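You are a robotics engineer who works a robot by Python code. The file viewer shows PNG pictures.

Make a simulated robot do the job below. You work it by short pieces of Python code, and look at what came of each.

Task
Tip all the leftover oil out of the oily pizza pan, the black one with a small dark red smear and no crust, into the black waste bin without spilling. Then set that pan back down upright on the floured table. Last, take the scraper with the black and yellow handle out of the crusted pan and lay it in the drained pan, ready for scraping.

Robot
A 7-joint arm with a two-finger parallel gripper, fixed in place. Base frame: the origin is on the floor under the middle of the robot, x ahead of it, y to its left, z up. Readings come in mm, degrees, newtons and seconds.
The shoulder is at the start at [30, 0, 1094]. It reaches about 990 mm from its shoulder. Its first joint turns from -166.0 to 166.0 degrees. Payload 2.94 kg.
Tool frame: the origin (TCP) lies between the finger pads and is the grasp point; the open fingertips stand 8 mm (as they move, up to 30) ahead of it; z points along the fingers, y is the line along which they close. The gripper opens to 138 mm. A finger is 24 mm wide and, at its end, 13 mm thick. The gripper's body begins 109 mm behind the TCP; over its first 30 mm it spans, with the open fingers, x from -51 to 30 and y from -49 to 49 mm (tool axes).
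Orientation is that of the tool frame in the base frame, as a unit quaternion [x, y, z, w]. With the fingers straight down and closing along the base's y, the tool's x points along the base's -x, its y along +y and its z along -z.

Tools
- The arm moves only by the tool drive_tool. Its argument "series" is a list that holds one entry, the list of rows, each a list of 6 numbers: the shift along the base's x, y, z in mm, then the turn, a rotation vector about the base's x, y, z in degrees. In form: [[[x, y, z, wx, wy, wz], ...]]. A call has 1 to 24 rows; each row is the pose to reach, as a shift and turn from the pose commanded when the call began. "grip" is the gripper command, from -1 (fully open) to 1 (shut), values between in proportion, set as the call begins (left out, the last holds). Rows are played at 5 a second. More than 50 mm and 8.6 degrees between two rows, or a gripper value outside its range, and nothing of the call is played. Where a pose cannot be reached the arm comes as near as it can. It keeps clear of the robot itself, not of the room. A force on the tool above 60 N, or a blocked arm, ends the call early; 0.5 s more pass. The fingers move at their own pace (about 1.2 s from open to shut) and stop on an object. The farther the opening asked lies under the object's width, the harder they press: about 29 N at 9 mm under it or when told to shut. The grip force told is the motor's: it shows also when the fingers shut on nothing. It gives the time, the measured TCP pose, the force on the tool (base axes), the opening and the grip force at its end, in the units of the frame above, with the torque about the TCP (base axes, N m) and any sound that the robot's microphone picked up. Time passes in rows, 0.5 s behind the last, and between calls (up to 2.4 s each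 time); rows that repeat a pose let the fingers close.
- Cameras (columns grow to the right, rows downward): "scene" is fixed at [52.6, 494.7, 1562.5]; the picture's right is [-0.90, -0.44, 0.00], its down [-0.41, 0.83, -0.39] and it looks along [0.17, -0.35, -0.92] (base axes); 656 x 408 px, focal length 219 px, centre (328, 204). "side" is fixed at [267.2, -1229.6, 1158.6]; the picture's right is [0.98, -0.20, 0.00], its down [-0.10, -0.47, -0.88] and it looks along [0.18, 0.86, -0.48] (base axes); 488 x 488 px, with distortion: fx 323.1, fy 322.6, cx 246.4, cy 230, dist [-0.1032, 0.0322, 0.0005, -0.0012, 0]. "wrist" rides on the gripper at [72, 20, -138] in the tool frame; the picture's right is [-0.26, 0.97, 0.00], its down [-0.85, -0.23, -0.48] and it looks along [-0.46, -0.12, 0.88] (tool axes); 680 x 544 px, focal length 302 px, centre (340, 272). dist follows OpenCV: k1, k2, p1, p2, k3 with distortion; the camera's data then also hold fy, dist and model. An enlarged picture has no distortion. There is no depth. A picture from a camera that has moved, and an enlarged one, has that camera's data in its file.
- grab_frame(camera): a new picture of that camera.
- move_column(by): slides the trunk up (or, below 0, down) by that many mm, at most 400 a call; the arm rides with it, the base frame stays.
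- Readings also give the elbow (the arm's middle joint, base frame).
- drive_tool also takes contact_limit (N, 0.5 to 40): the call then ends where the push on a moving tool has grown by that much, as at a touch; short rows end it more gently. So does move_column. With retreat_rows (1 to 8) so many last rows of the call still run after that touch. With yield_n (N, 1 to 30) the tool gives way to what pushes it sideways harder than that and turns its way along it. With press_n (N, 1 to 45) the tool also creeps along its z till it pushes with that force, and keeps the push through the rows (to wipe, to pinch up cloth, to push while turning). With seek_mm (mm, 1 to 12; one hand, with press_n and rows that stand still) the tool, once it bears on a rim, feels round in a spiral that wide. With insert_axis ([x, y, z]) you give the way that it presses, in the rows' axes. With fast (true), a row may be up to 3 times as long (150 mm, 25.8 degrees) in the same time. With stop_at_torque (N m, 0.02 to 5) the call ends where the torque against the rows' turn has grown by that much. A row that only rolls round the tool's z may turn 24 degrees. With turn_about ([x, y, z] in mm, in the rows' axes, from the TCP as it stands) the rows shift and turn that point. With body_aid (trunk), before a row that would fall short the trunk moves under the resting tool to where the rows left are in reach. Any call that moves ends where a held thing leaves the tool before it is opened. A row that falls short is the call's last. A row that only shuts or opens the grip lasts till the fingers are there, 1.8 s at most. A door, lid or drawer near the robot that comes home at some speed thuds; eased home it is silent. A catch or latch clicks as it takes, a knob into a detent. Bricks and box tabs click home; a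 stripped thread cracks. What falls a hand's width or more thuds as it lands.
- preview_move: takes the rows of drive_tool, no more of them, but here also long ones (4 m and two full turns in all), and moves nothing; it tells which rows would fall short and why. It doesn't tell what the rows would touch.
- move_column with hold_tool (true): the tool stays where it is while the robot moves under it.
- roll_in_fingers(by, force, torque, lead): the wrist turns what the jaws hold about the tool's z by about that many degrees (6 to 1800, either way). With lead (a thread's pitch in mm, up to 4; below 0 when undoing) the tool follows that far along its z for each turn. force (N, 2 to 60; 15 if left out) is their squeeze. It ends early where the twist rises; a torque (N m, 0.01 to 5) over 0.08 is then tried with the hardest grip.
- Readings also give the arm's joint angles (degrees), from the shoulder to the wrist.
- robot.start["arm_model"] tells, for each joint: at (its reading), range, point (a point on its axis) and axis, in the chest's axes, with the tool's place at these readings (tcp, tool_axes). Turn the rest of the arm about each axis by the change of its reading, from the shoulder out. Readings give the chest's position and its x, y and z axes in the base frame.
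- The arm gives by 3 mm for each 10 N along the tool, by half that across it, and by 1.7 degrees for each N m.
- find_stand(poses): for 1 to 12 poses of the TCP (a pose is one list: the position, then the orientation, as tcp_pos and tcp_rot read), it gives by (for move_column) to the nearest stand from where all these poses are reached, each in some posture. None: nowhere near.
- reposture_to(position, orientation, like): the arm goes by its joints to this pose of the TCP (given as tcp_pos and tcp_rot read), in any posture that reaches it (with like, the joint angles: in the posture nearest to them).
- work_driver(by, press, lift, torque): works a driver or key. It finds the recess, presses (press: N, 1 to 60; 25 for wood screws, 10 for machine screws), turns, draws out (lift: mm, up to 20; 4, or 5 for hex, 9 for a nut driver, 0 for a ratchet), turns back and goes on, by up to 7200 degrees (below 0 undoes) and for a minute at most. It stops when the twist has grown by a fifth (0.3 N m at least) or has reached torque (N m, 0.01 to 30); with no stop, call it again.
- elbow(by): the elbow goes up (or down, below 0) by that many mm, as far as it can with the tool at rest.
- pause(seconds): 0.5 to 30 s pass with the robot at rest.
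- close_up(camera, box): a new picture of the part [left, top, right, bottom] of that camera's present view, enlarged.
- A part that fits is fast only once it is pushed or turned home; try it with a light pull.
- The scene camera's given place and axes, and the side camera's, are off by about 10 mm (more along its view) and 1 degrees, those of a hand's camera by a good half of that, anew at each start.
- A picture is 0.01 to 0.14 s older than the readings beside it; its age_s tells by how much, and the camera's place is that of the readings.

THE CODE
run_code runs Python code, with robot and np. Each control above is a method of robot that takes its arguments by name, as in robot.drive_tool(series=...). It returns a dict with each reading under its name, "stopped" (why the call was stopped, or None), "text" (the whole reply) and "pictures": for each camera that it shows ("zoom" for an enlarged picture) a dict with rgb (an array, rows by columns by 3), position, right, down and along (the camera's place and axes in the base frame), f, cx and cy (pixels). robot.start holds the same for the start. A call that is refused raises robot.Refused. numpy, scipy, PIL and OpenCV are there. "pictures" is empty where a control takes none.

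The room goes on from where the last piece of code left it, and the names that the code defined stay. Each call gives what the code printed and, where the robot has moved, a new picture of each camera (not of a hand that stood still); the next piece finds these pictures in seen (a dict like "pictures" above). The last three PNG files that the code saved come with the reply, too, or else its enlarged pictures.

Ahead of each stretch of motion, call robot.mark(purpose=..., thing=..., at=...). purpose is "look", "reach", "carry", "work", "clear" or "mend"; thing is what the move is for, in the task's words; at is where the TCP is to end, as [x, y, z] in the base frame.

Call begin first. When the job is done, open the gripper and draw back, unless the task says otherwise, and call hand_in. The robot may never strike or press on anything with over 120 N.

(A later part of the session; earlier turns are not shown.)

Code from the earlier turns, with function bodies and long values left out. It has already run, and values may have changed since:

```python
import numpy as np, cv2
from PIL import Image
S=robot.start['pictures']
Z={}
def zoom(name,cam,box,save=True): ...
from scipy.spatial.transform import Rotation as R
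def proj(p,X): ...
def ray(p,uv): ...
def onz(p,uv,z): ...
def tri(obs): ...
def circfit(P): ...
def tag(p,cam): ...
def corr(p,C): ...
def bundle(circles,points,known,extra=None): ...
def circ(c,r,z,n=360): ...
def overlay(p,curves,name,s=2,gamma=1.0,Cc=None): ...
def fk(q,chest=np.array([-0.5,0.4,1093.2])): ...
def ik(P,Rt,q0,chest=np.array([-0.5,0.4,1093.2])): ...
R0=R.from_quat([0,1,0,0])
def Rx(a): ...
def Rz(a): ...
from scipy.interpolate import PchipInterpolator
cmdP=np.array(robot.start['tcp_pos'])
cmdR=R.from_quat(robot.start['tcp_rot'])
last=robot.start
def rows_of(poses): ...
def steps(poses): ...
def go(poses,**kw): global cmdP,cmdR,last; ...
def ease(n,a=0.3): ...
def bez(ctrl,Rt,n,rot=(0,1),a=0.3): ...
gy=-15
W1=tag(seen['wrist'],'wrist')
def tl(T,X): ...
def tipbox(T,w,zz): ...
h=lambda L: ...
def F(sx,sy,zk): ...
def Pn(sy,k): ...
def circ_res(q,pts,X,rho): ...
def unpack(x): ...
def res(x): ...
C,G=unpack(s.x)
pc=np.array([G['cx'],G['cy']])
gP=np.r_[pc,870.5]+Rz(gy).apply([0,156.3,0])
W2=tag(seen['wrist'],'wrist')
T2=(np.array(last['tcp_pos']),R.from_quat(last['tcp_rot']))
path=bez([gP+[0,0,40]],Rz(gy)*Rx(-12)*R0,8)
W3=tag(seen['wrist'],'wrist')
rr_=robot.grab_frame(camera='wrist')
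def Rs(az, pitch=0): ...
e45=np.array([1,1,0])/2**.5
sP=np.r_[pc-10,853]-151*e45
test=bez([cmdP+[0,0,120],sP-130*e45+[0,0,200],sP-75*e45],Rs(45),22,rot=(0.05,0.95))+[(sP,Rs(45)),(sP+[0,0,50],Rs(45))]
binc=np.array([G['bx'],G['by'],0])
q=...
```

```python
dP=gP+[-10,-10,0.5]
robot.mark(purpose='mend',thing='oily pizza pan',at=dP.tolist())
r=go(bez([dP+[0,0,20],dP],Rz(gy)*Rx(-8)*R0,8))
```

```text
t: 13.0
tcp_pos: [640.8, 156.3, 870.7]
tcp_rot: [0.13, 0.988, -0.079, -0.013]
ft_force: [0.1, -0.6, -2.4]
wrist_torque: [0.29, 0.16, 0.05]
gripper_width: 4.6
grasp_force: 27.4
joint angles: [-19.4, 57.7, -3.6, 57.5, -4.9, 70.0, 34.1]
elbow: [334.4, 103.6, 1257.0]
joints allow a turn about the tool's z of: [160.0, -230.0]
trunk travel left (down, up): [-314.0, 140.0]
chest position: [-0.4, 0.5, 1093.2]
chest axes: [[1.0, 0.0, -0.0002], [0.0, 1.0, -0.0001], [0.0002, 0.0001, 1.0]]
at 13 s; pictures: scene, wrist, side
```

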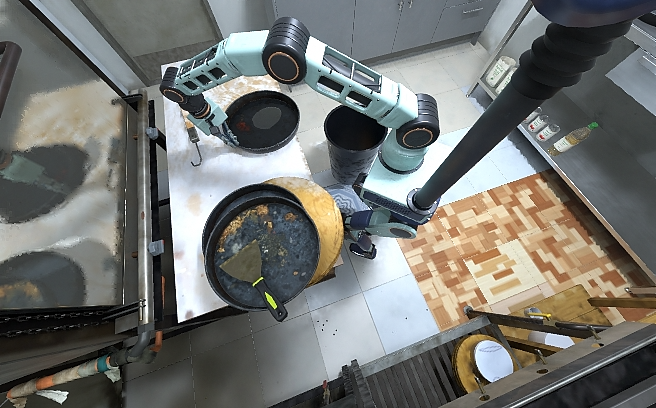

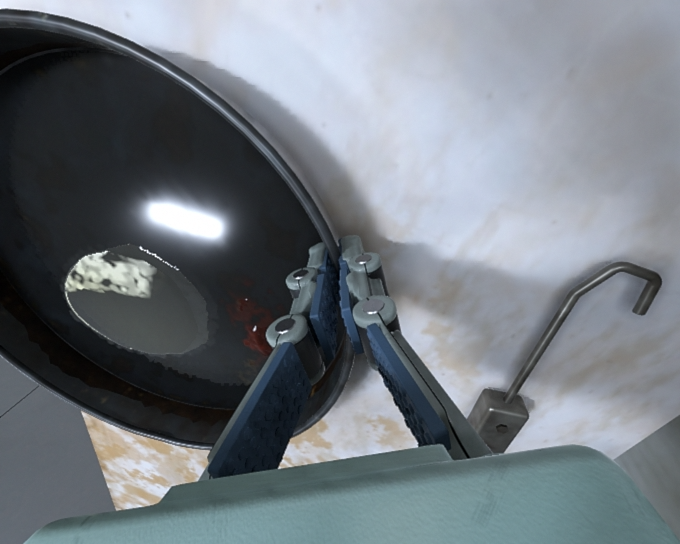

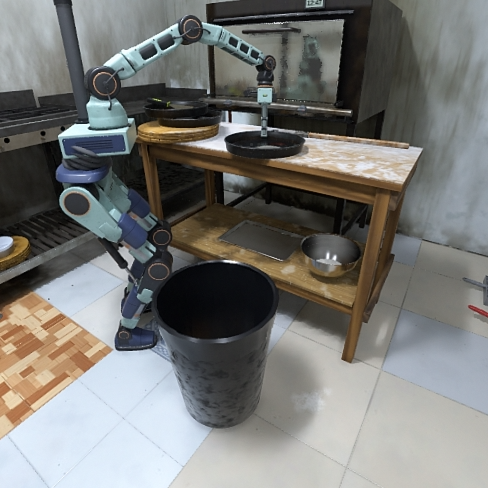

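```python
pc2=pc+[-9.7,-11.9]
sP=np.r_[pc2,853]-151*e45
pre=sP-55*e45
path=[(cmdP,cmdR)]*2+bez([cmdP+[5,18,135],sP-140*e45+[0,0,190],pre],Rs(45),22,rot=(0.06,0.97))
print(steps(path))
def clear_pan(P,Rr,w=75):
    X=P+Rr.apply([[x,s*(w/2+t),z] for x in(-12,12) for s in(-1,1) for t in (0,16) for z in (24,0,-30,-60)])
    rad=np.linalg.norm(X[:,:2]-pc2,axis=1);return np.hypot(rad-156,np.maximum(X[:,2]-873,0)).min()
print([round(clear_pan(*p)) for p in path]);print(robot.preview_move(series=[rows_of(path)])['text'])
if min(clear_pan(*p) for p in path)>15 and steps(path)[1]<8.5:
    robot.mark(purpose='mend',thing='oily pizza pan',at=pre.tolist())
    go(path,grip=-0.09)
    tag(zoom('s_side','side',[185,110,305,210]),'side');tag(zoom('s_scene','scene',[220,75,350,165]),'scene');
```

```text
(np.float64(29.19773218712845), np.float64(6.4740735211776395))
[35, 35, 35, 37, 33, 31, 42, 59, 80, 100, 110, 98, 83, 68, 54, 42, 37, 36, 41, 42, 37, 31, 28, 26]
every row is in reach
t: 20.2
tcp_pos: [454.6, -139.0, 852.9]
tcp_rot: [0.271, 0.654, 0.652, 0.272]
ft_force: [0.1, 0.2, -0.2]
wrist_torque: [0.0, 0.02, -0.02]
gripper_width: 75.6
grasp_force: 0.1
joint angles: [70.1, 69.6, 16.2, 108.3, 69.6, 76.6, -82.3]
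elbow: [158.8, -324.4, 1190.4]
joints allow a turn about the tool's z of: [250.0, -160.0]
trunk travel left (down, up): [-314.0, 140.0]
chest position: [-0.5, 0.4, 1093.2]
chest axes: [[1.0, 0.0, 0.0], [0.0, 1.0, 0.0], [0.0, 0.0, 1.0]]
at 20 s; pictures: scene, wrist, side, s_side.png, s_scene.png
```

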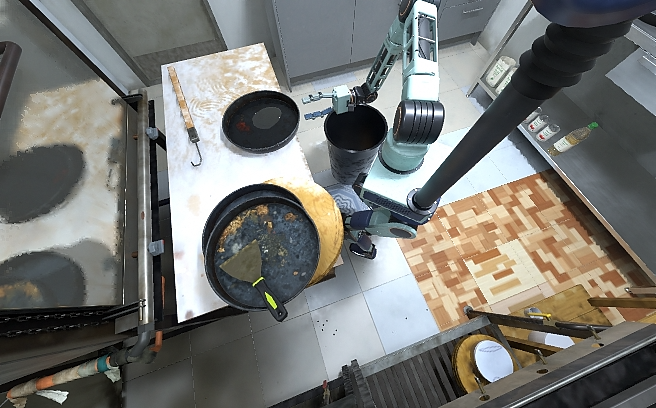

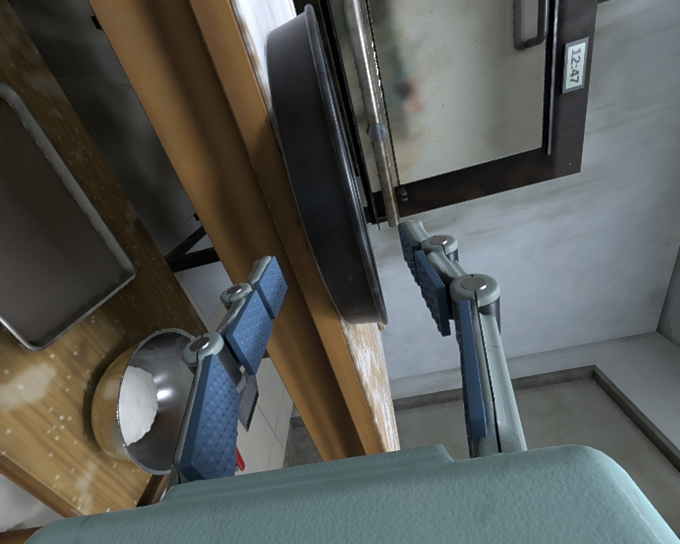

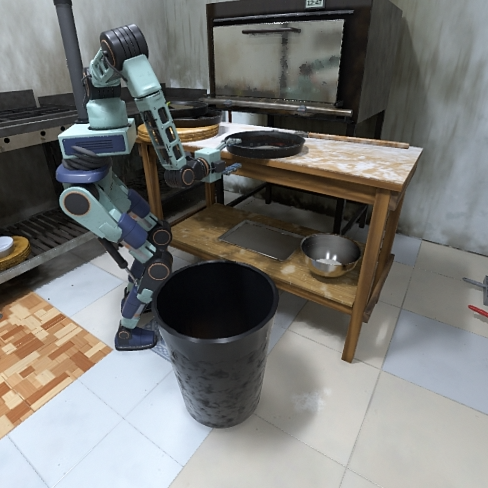

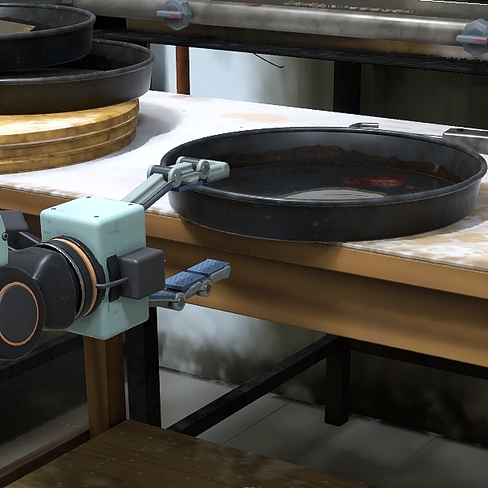

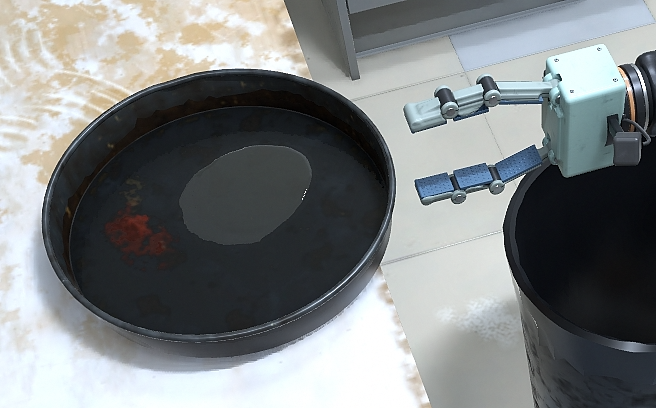

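```python
W4=tag(seen['wrist'],'wrist');T4=(np.array(last['tcp_pos']),R.from_quat(last['tcp_rot']))
edge=np.array([[x,442-x,832] for x in np.arange(300,900,10.)])
pins=tl(T4,[[13.4,s*(34.1+17.15),z] for s in(-1,1) for z in(-14.5,-54.2)])
cur=[circ(pc2,156.4,871.3,120),circ(pc2,151,832,120),edge,np.r_[tipbox(T4,79,23.5),pins]]
overlay(W4,cur,'a.png',gamma=.6);overlay(Z['s_scene'],cur,'b.png',gamma=.6);overlay(Z['s_side'],cur,'c.png',gamma=.6)
```

```text
at 20 s; pictures: a.png, b.png, c.png
```

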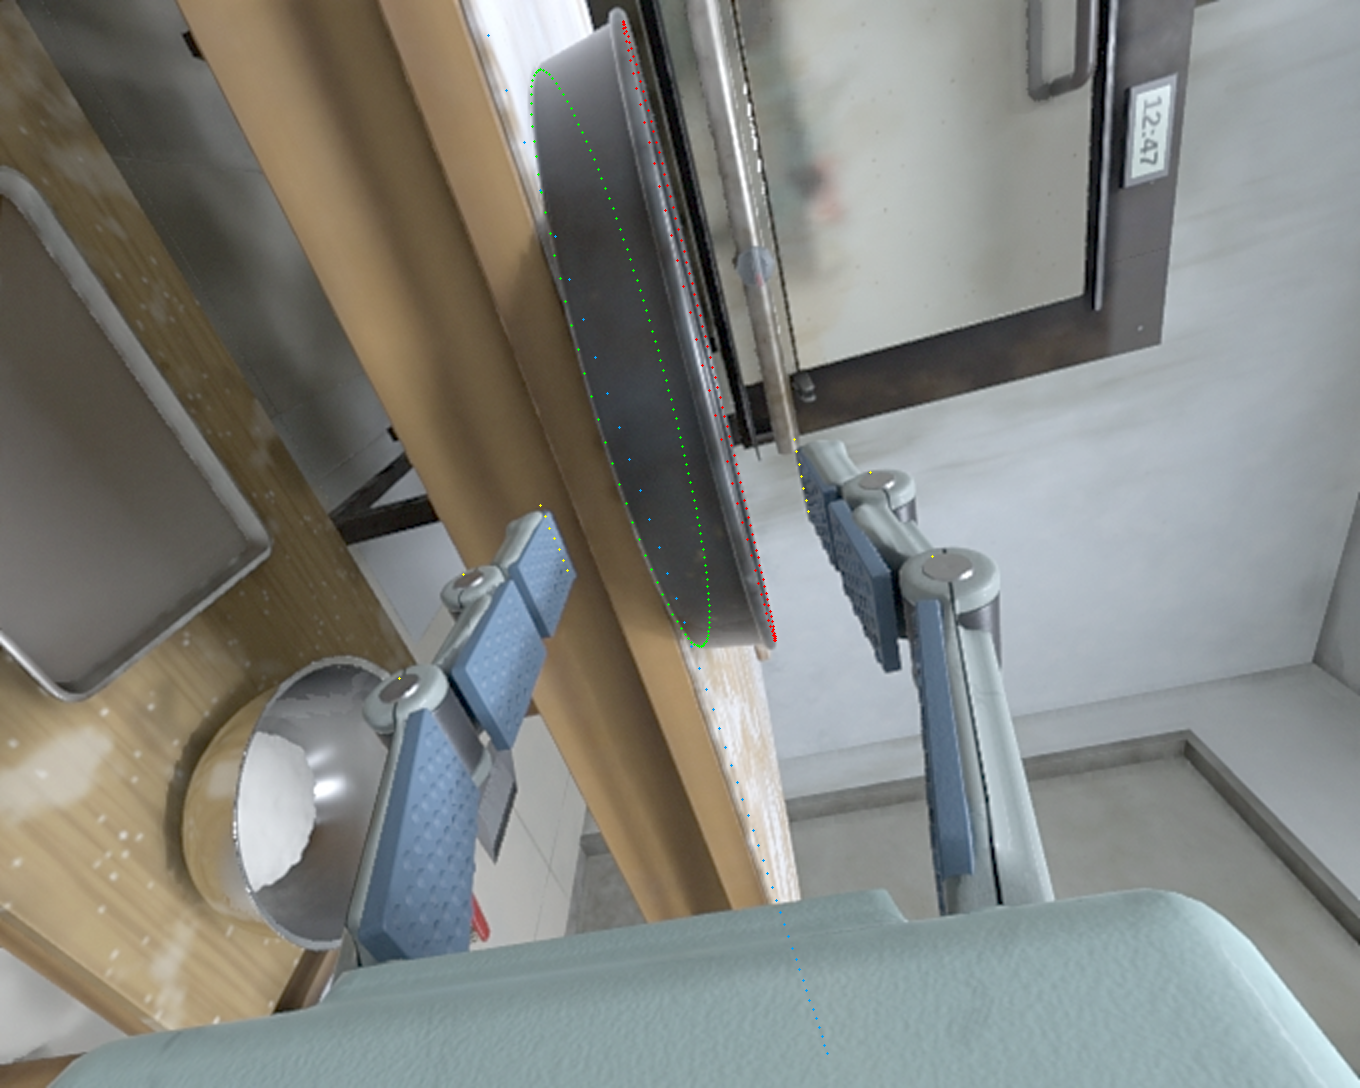

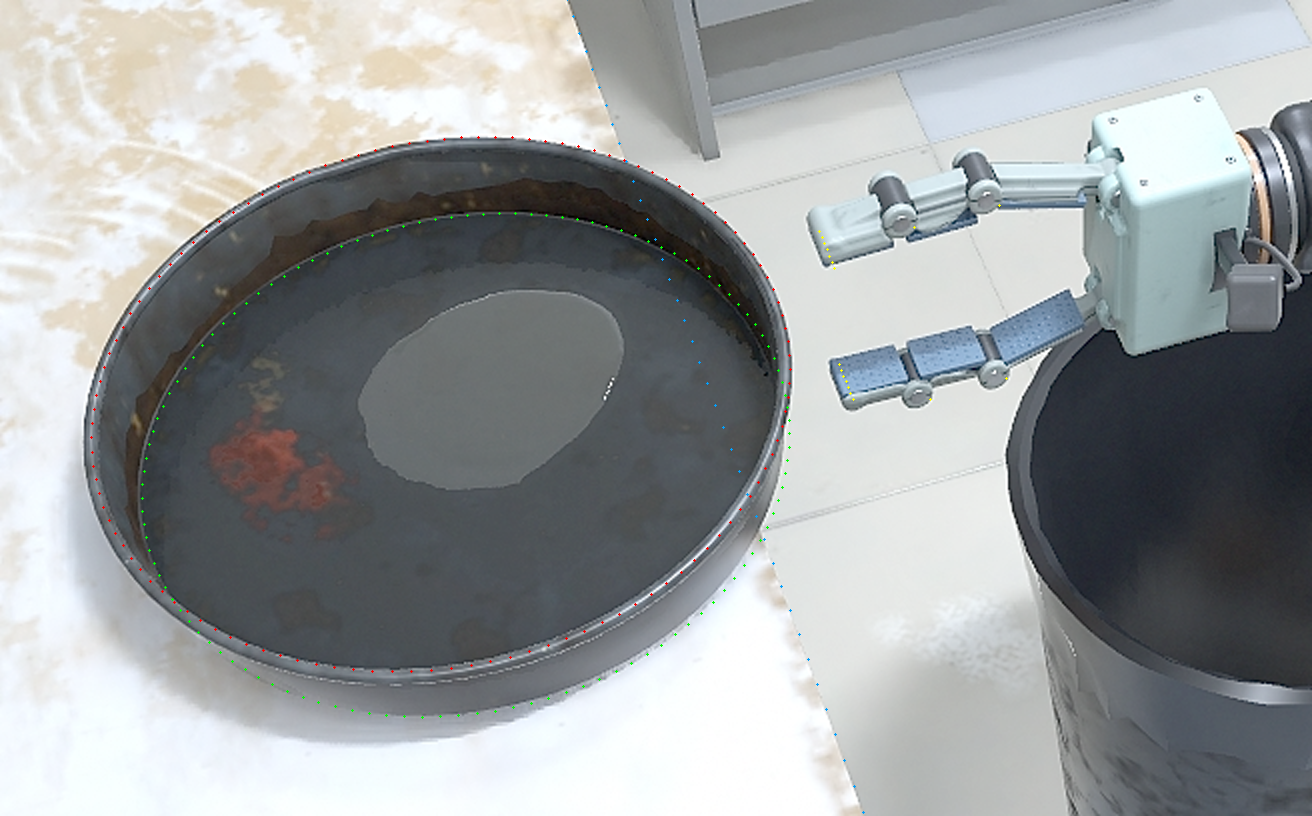

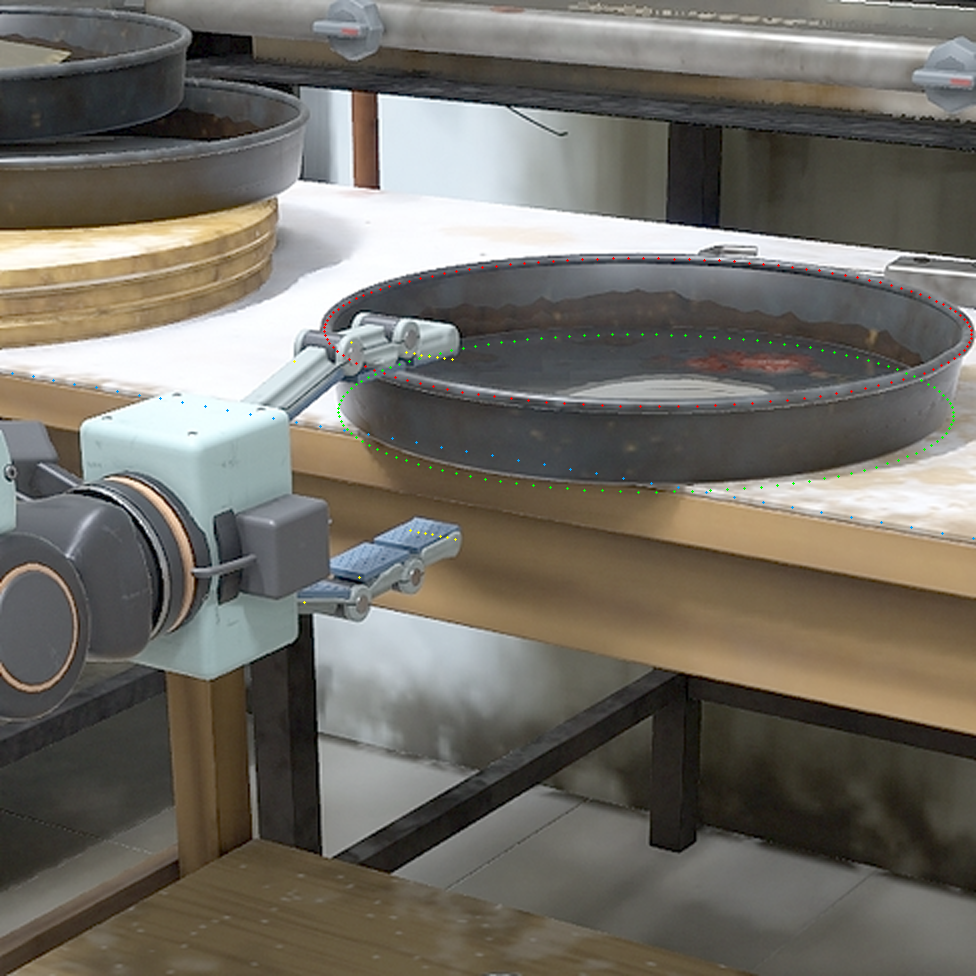

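```python
sP=np.r_[pc2,851.5]-152*e45
robot.mark(purpose='reach',thing='oily pizza pan',at=sP.tolist())
r=go(bez([sP],Rs(45),7))
if not r['stopped'] and np.linalg.norm(r['ft_force'])<4:
    go([(cmdP,cmdR)]*3,grip=1)
tag(zoom('f_wrist4','wrist',[210,170,470,378]),'wrist');tag(zoom('s_scene2','scene',[250,80,360,148]),'scene');
```

```text
t: 21.9
tcp_pos: [494.4, -103.7, 849.1]
tcp_rot: [0.271, 0.654, 0.652, 0.272]
ft_force: [0.7, -0.6, 0.3]
wrist_torque: [-0.03, 0.02, -0.03]
gripper_width: 75.6
grasp_force: 0.1
joint angles: [66.1, 70.9, 20.0, 109.0, 74.7, 72.0, -84.1]
elbow: [182.9, -314.8, 1181.3]
joints allow a turn about the tool's z of: [250.0, -160.0]
trunk travel left (down, up): [-314.0, 140.0]
chest position: [-0.5, 0.4, 1093.2]
chest axes: [[1.0, 0.0, 0.0], [0.0, 1.0, 0.0], [0.0, 0.0, 1.0]]
t: 23.3
tcp_pos: [494.5, -103.6, 848.9]
tcp_rot: [0.272, 0.659, 0.647, 0.271]
ft_force: [0.6, 0.5, -0.4]
mean force: [0.03, 0.3, 0.12]
wrist_torque: [-0.55, 0.23, -0.03]
gripper_width: 39.6
grasp_force: 28.2
joint angles: [66.0, 70.2, 19.9, 109.5, 74.9, 71.4, -84.0]
elbow: [181.2, -313.9, 1185.4]
joints allow a turn about the tool's z of: [250.0, -160.0]
trunk travel left (down, up): [-314.0, 140.0]
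chest position: [-0.3, 0.5, 1093.2]
chest axes: [[1.0, 0.0, -0.0003], [0.0, 1.0, -0.0001], [0.0003, 0.0001, 1.0]]
at 23 s; pictures: scene, wrist, side, f_wrist4.png, s_scene2.png
```

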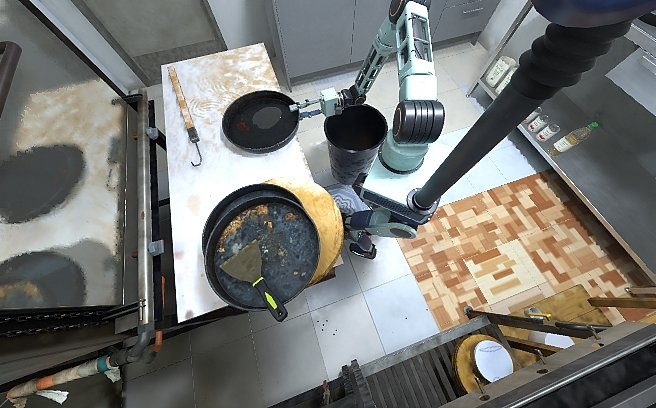

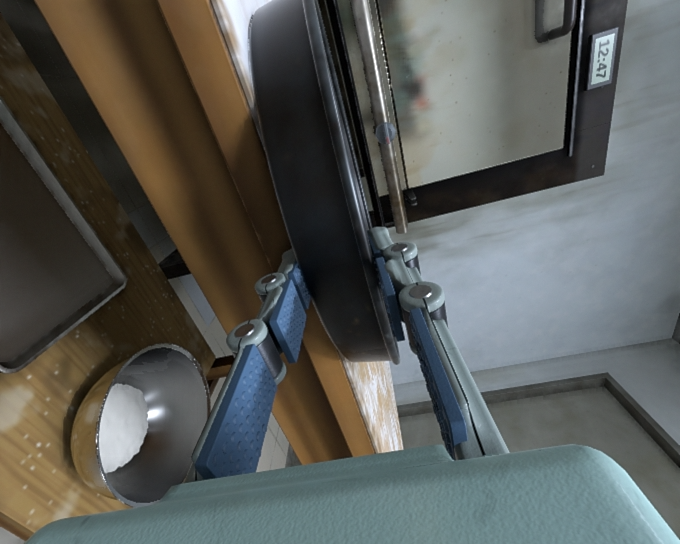

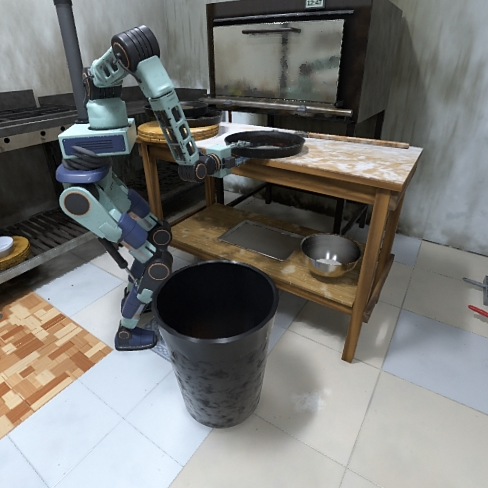

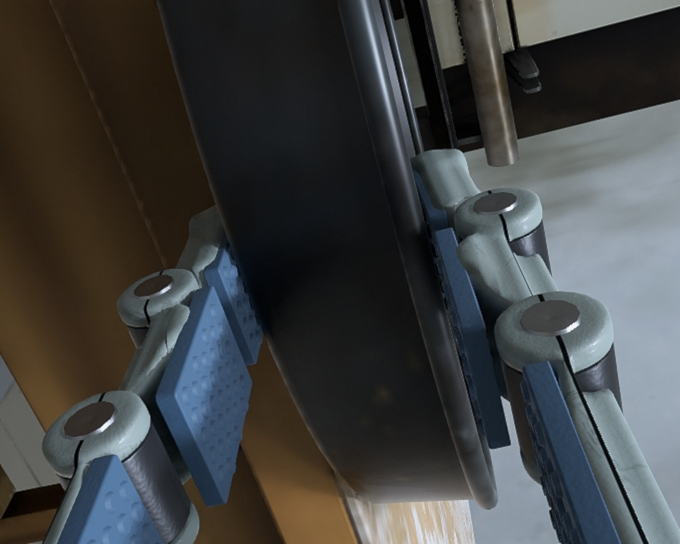

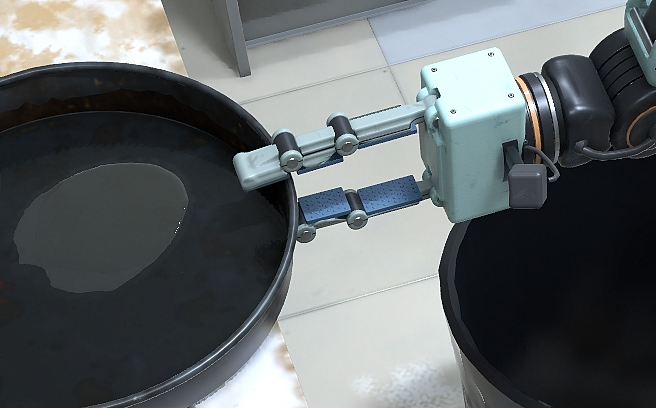

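```python
W5=tag(seen['wrist'],'wrist');T5=(np.array(last['tcp_pos']),R.from_quat(last['tcp_rot']))
robot.mark(purpose='carry',thing='oily pizza pan',at=(sP+[0,0,45]).tolist())
go(bez([sP+[0,0,45]],Rs(45,-2.5),8))
tag(zoom('f_wrist5','wrist',[210,170,470,378]),'wrist');tag(zoom('s_side2','side',[200,90,310,190]),'side');
```

```text
t: 25.4
tcp_pos: [493.2, -103.6, 896.6]
tcp_rot: [0.268, 0.641, 0.665, 0.275]
ft_force: [-0.3, -0.6, -6.3]
wrist_torque: [-0.66, 0.67, -0.01]
gripper_width: 39.6
grasp_force: 28.4
joint angles: [67.6, 65.8, 21.8, 112.4, 75.2, 73.7, -81.9]
elbow: [173.3, -312.1, 1211.0]
joints allow a turn about the tool's z of: [250.0, -160.0]
trunk travel left (down, up): [-314.0, 140.0]
chest position: [-0.0, 0.4, 1093.2]
chest axes: [[1.0, 0.0, -0.0006], [0.0, 1.0, 0.0], [0.0006, 0.0, 1.0]]
at 26 s; pictures: scene, wrist, side, f_wrist5.png, s_side2.png
```

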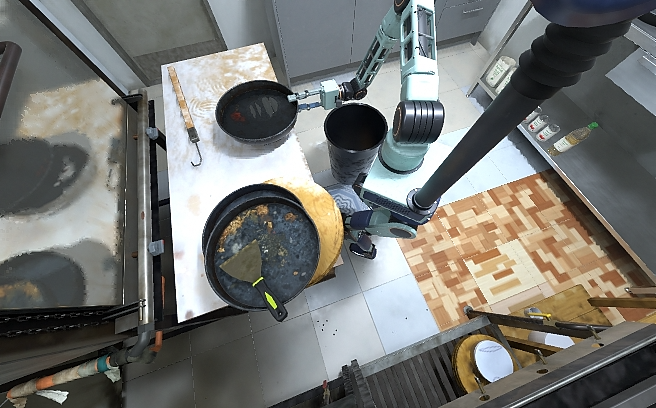

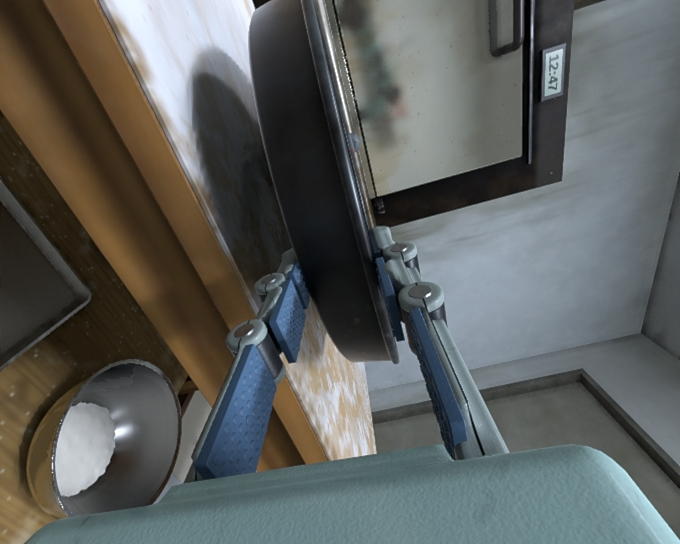

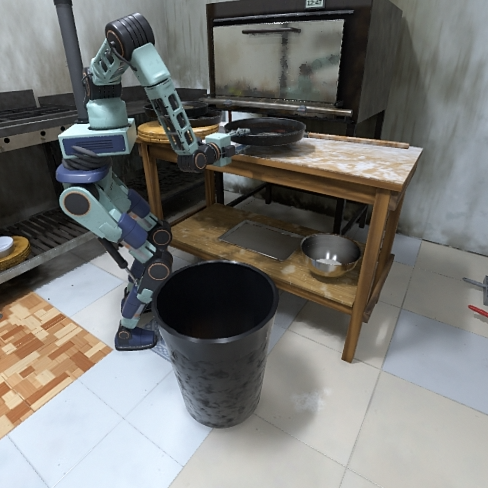

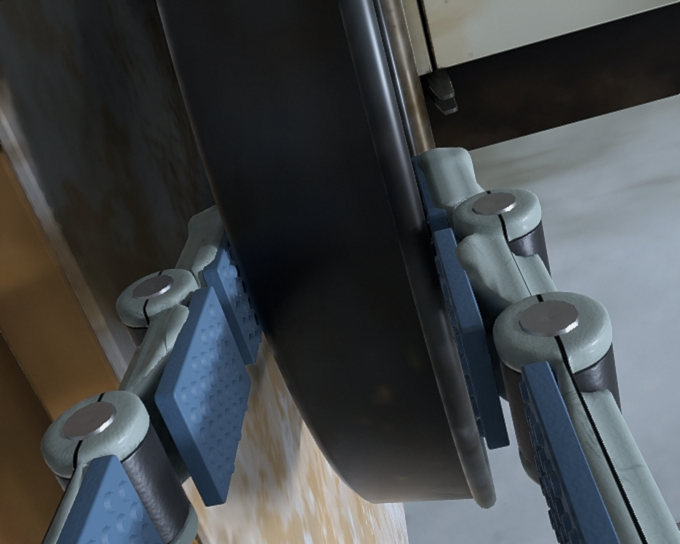

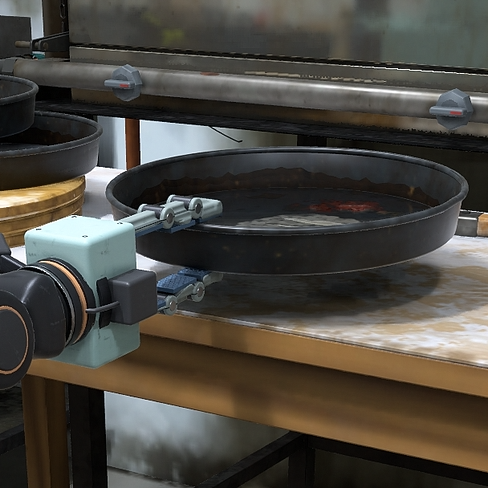

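```python
print('stove foot',[onz(corr(S['scene'],C),uv,0) for uv in [(470,95),(560,175),(650,290)]])
AZ=3
def pour(p):
    off=PchipInterpolator([-3,15,30,50,62,80,115],[125,105,72,22,2,-5,0])(p)
    tz=PchipInterpolator([-3,15,30,48,62,80,95,115],[896,865,832,806,802,818,824,812])(p)
    Rr=Rs(AZ,p);P=binc+Rs(AZ).apply([0,0,float(off)])-Rr.apply([0,20,308]);P[2]=tz
    return P,Rr
def pan_pts(P,Rr):
    t=np.linspace(0,2*np.pi,72);return P+Rr.apply(np.r_[np.c_[159*np.sin(t),20+0*t,152+159*np.cos(t)],np.c_[152*np.sin(t),-20+0*t,152+152*np.cos(t)],[[0,-40,28]]])
def clear_table(P,Rr):
    X=pan_pts(P,Rr);return np.hypot(np.maximum((442-X[:,0]-X[:,1])/2**.5,0),np.maximum(X[:,2]-832,0)).min()
P0,Rp0=pour(-1)
path=bez([(cmdP+P0)/2+[25,-35,8],P0],Rp0,22,a=0.4)
print(steps(path),[round(clear_table(*p)) for p in path],[round(clear_table(*pour(p))) for p in range(0,111,10)])
pv=robot.preview_move(series=[rows_of(path[1::2]+[pour(p) for p in range(10,111,10)])]);print(pv['text'])
if 'every row' in pv['text']:
    robot.mark(purpose='carry',thing='oily pizza pan',at=P0.tolist())
    go(path)
    tag(zoom('o_scene','scene',[290,50,430,190]),'scene');tag(zoom('o_side','side',[110,130,320,350]),'side');
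```

```text
stove foot [array([ -373.8, -1715.7,     0. ]), array([-1207.2, -1128. ,     0. ]), array([-1784.9,  -452.7,     0. ])]
(np.float64(31.58249811826475), np.float64(2.693169007208554)) [27, 31, 40, 49, 49, 51, 52, 53, 54, 54, 55, 59, 77, 104, 134, 164, 192, 217, 237, 252, 261, 264] [264, 263, 273, 288, 304, 316, 322, 317, 305, 286, 263, 237]
every row is in reach
t: 31.2
tcp_pos: [148.6, -451.2, 892.1]
tcp_rot: [0.488, 0.505, 0.517, 0.49]
ft_force: [0.9, 0.2, -6.2]
wrist_torque: [-0.02, 0.94, 0.03]
gripper_width: 39.6
grasp_force: 28.4
joint angles: [108.4, 66.2, 0.2, 95.0, 70.3, 97.3, -71.7]
elbow: [-78.2, -323.6, 1209.3]
joints allow a turn about the tool's z of: [240.0, -170.0]
trunk travel left (down, up): [-314.0, 140.0]
chest position: [-0.3, 0.1, 1093.2]
chest axes: [[1.0, 0.0, -0.0003], [0.0, 1.0, 0.0003], [0.0003, -0.0003, 1.0]]
at 32 s; pictures: scene, wrist, side, o_scene.png, o_side.png
```

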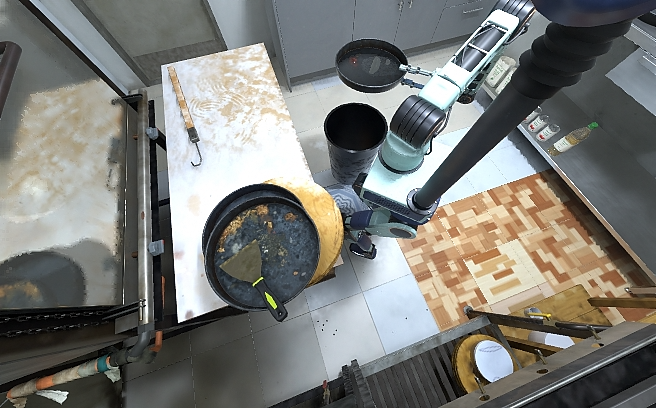

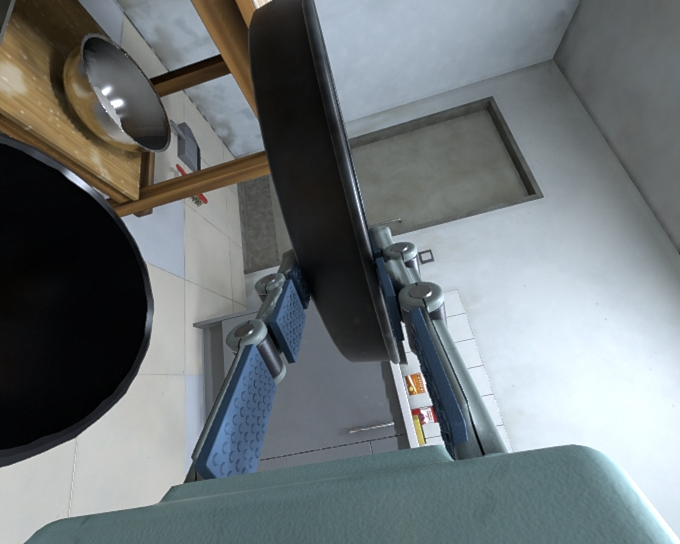

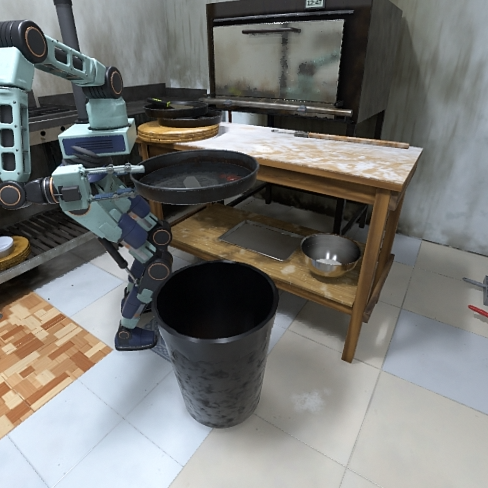

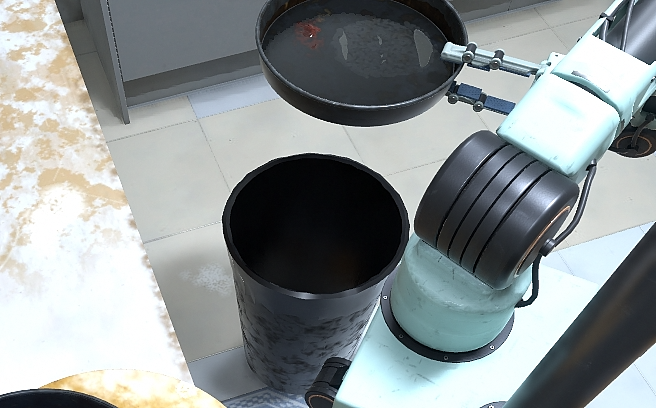

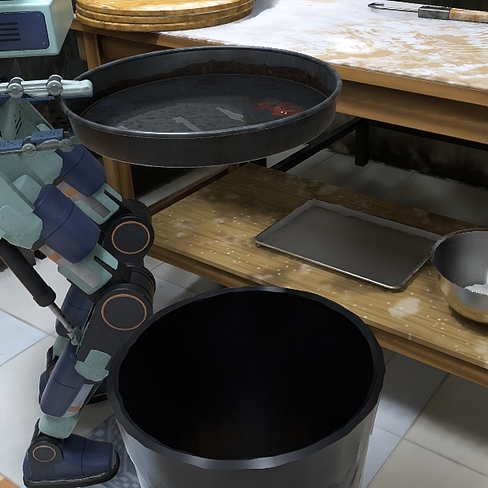

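```python
robot.mark(purpose='work',thing='oily pizza pan over the black waste bin',at=pour(62)[0].tolist())
path=[pour(-1+63*s) for s in ease(24,.25)];print(steps(path))
go(path)
tag(zoom('o_wrist','wrist',[270,60,490,236]),'wrist');tag(zoom('o_side','side',[110,130,320,350]),'side');tag(zoom('o_scene','scene',[300,55,420,175]),'scene');
```

```text
(np.float64(7.839690303973301), np.float64(3.207832245618384))
t: 37.9
tcp_pos: [173.3, -451.1, 801.0]
tcp_rot: [0.668, 0.704, 0.175, 0.166]
ft_force: [0.3, 0.3, -6.3]
wrist_torque: [-0.05, 0.44, -0.03]
gripper_width: 39.6
grasp_force: 28.2
joint angles: [74.3, 43.8, -16.9, 110.3, 61.3, 46.7, -51.0]
elbow: [93.1, -263.6, 1331.4]
joints allow a turn about the tool's z of: [230.0, -220.0]
trunk travel left (down, up): [-314.0, 140.0]
chest position: [-0.1, 0.1, 1093.2]
chest axes: [[1.0, 0.0, -0.0004], [0.0, 1.0, 0.0004], [0.0004, -0.0004, 1.0]]
at 40 s; pictures: scene, wrist, side, o_wrist.png, o_side.png, o_scene.png
```

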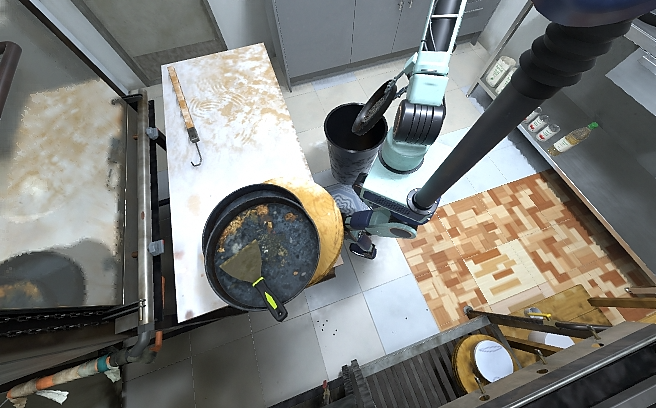

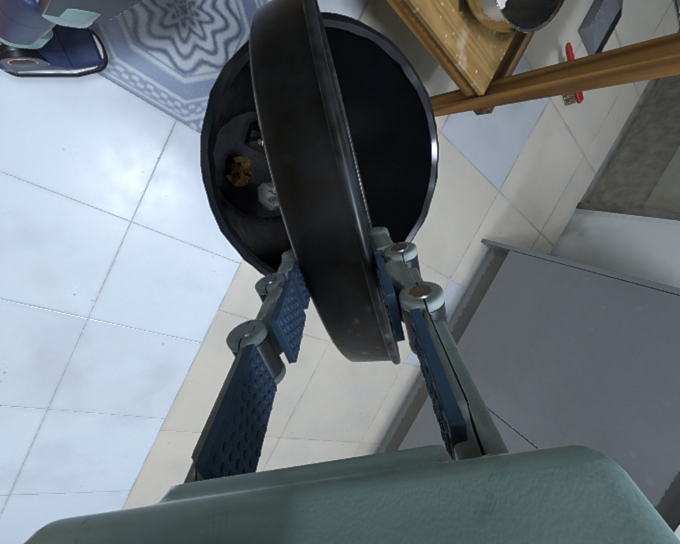

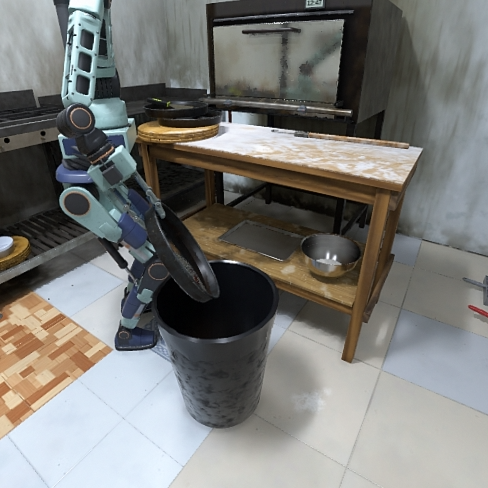

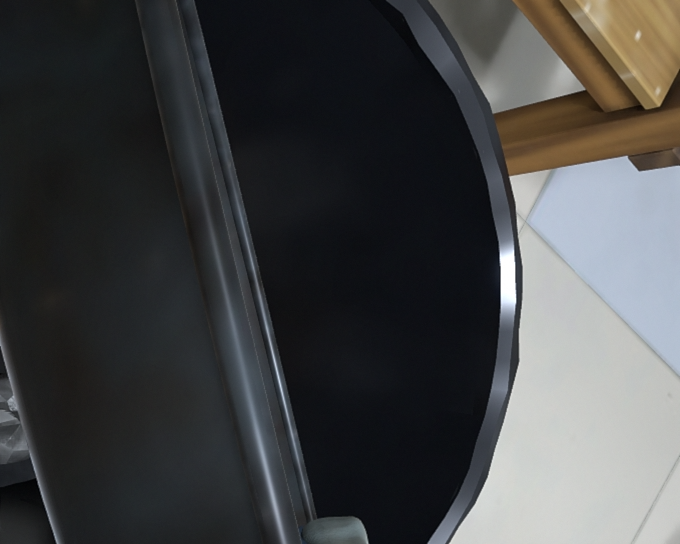

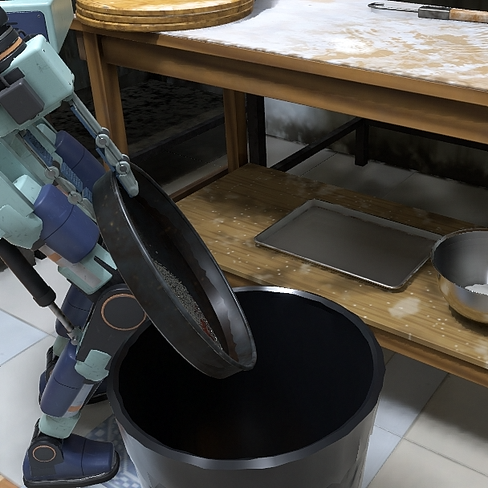

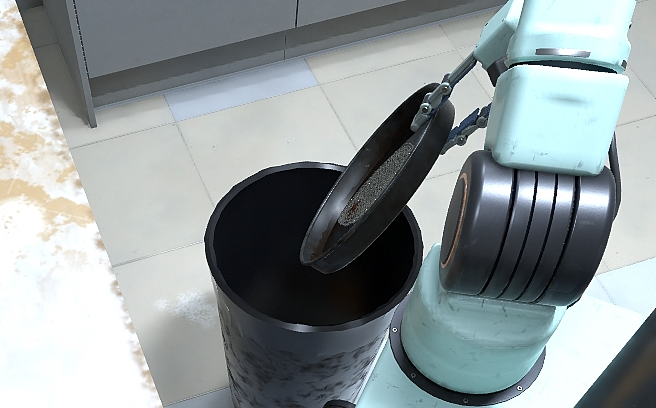

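```python
def bright(p,g=.55): return (255*(p['rgb']/255.)**g).astype(np.uint8)
def look():
    a=zoom('t1','side',[175,245,257,327],False);b=zoom('t2','scene',[325,85,395,153],False);c=zoom('t3','wrist',[290,100,450,228],False)
    return np.hstack([cv2.resize(bright(a),(408,408)),bright(b)[:,100:560],cv2.resize(bright(c),(510,408))])
L=[look()]
robot.mark(purpose='work',thing='oily pizza pan over the black waste bin',at=pour(106)[0].tolist())
path=[pour(62+44*s) for s in ease(24,.25)];print(steps(path))
go(path);L.append(look())
last=robot.pause(seconds=6);print(last['text']);L.append(look())
Image.fromarray(np.vstack(L)).save('a.png')
```

```text
(np.float64(12.266368426740362), np.float64(2.2403907747176044))
t: 45.6
tcp_pos: [394.2, -441.2, 818.5]
tcp_rot: [0.68, 0.719, -0.106, -0.098]
ft_force: [0.0, 0.2, -5.6]
wrist_torque: [-0.04, 0.72, 0.01]
gripper_width: 12.2
grasp_force: 27.5
joint angles: [22.1, 64.3, -42.1, 70.1, 26.5, 67.4, 26.1]
elbow: [332.6, -149.0, 1224.8]
joints allow a turn about the tool's z of: [160.0, -230.0]
trunk travel left (down, up): [-314.0, 140.0]
chest position: [-0.1, 0.2, 1093.2]
chest axes: [[1.0, 0.0, -0.0004], [0.0, 1.0, 0.0003], [0.0004, -0.0003, 1.0]]
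t: 53.4
tcp_pos: [394.0, -441.1, 818.9]
tcp_rot: [0.681, 0.719, -0.101, -0.097]
ft_force: [0.5, 0.4, -5.7]
mean force: [0.03, -0.07, -6.21]
wrist_torque: [-0.05, 0.69, 0.0]
gripper_width: 12.0
grasp_force: 27.3
joint angles: [22.4, 64.0, -41.9, 70.5, 26.8, 67.2, 25.8]
elbow: [334.6, -149.4, 1228.9]
trunk travel left (down, up): [-314.0, 140.0]
chest position: [-0.1, -0.0, 1093.2]
chest axes: [[1.0, 0.0, -0.0005], [0.0, 1.0, 0.0004], [0.0005, -0.0004, 1.0]]
at 53 s; pictures: scene, wrist, side, a.png
```

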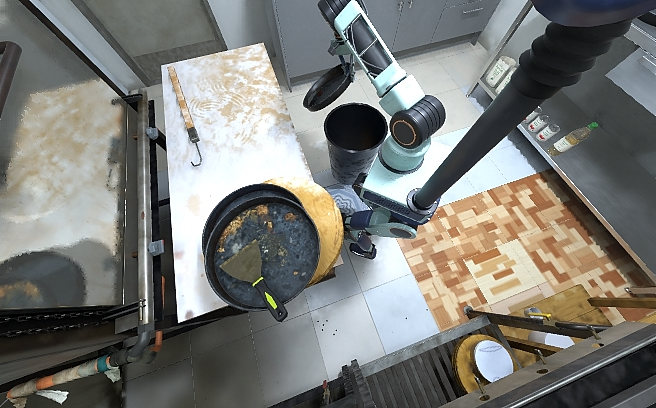

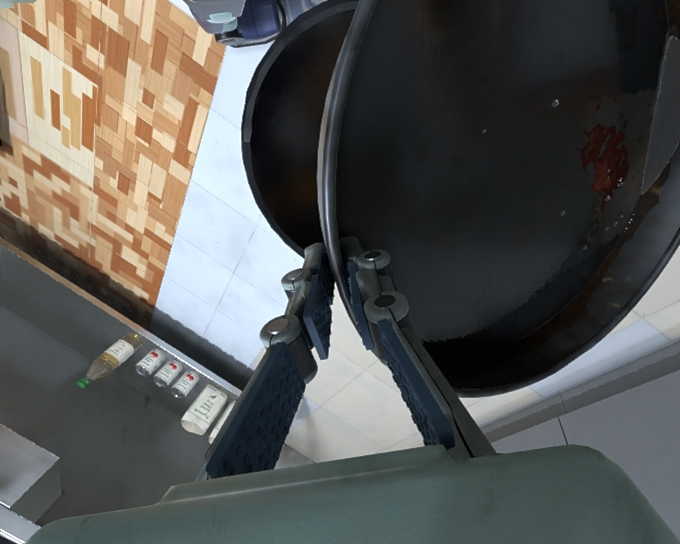

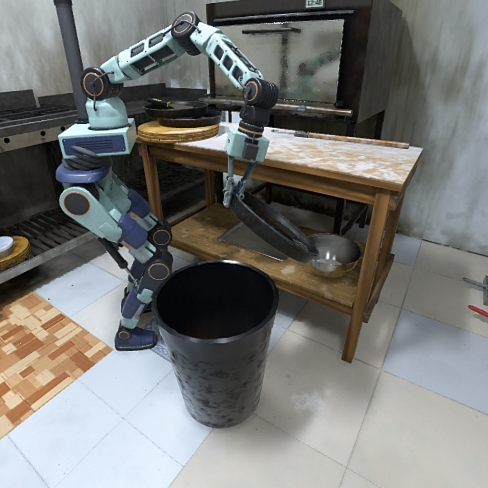

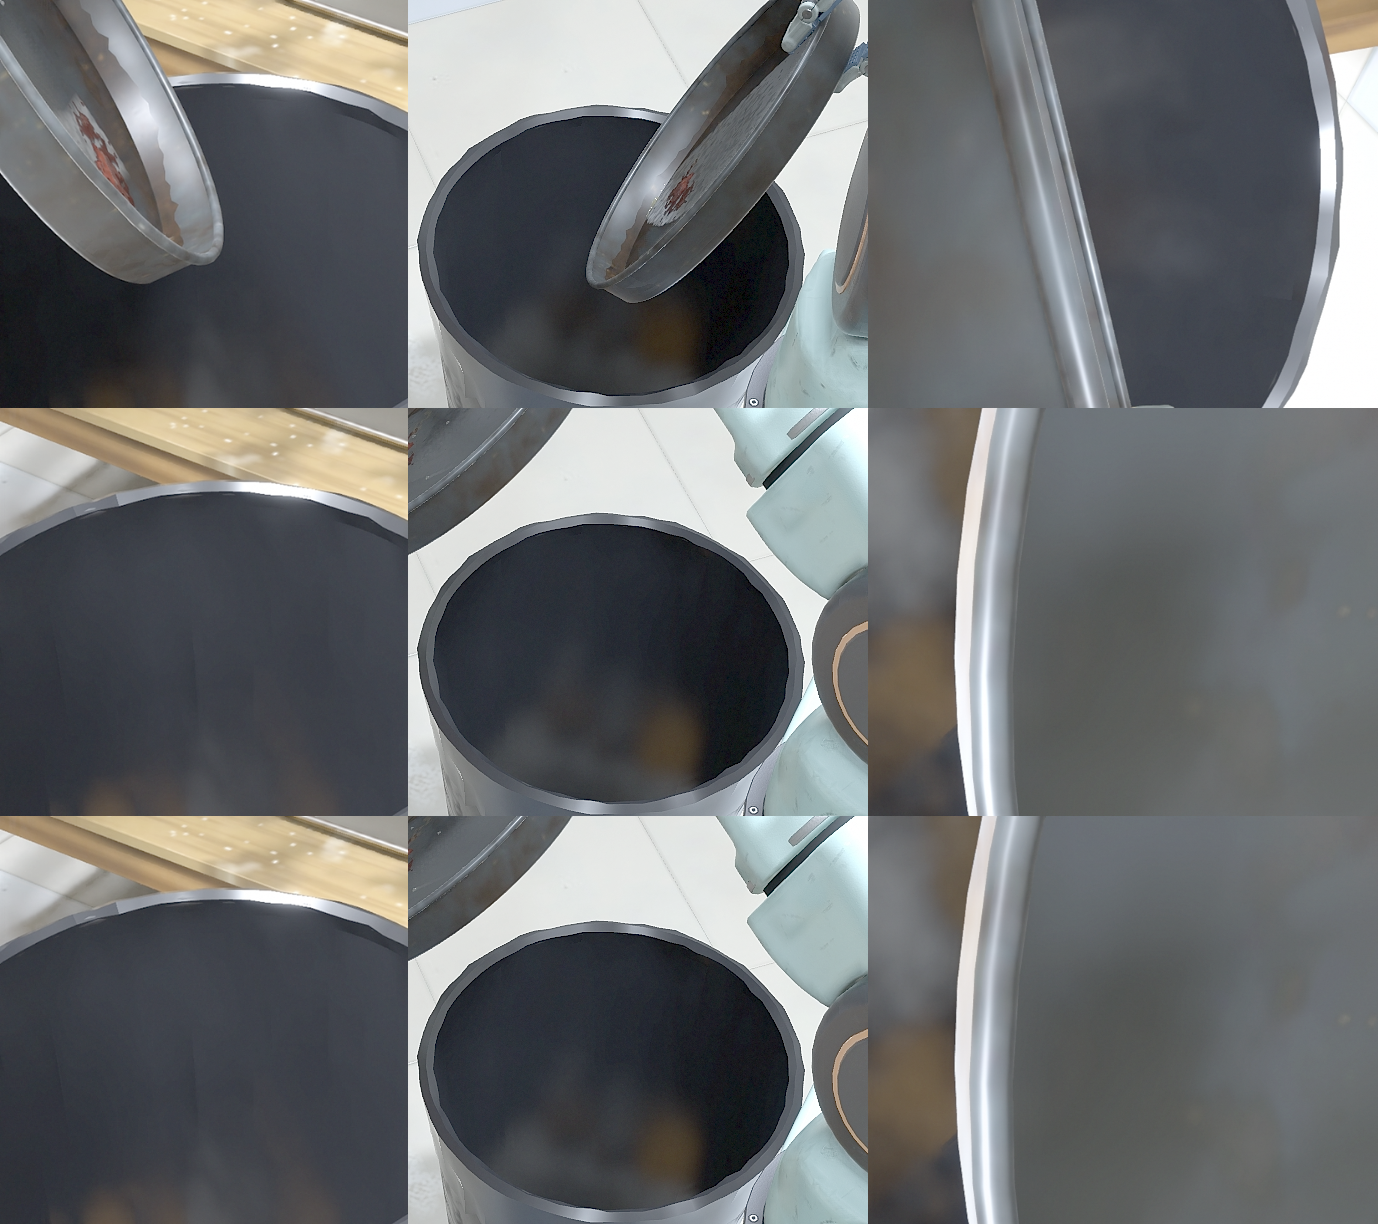

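```python
W6=tag(seen['wrist'],'wrist');T6=(np.array(last['tcp_pos']),R.from_quat(last['tcp_rot']))
tag(zoom('m_side','side',[205,160,325,280],False),'side');tag(zoom('m_scene','scene',[290,45,370,125],False),'scene');tag(zoom('m_wrist','wrist',[230,200,450,376],False),'wrist');tag(zoom('m_side_f','side',[200,160,270,230],False),'side')
Image.fromarray(np.hstack([cv2.resize(bright(Z['m_side']),None,fx=1.5,fy=1.5,interpolation=cv2.INTER_CUBIC),cv2.resize(bright(Z['m_side_f']),None,fx=1.5,fy=1.5,interpolation=cv2.INTER_CUBIC)])).save('a.png')
overlay(W6,[],'b.png',gamma=.55)
overlay(Z['m_wrist'],[],'c.png',gamma=.55)
```

```text
at 53 s; pictures: a.png, b.png, c.png
```

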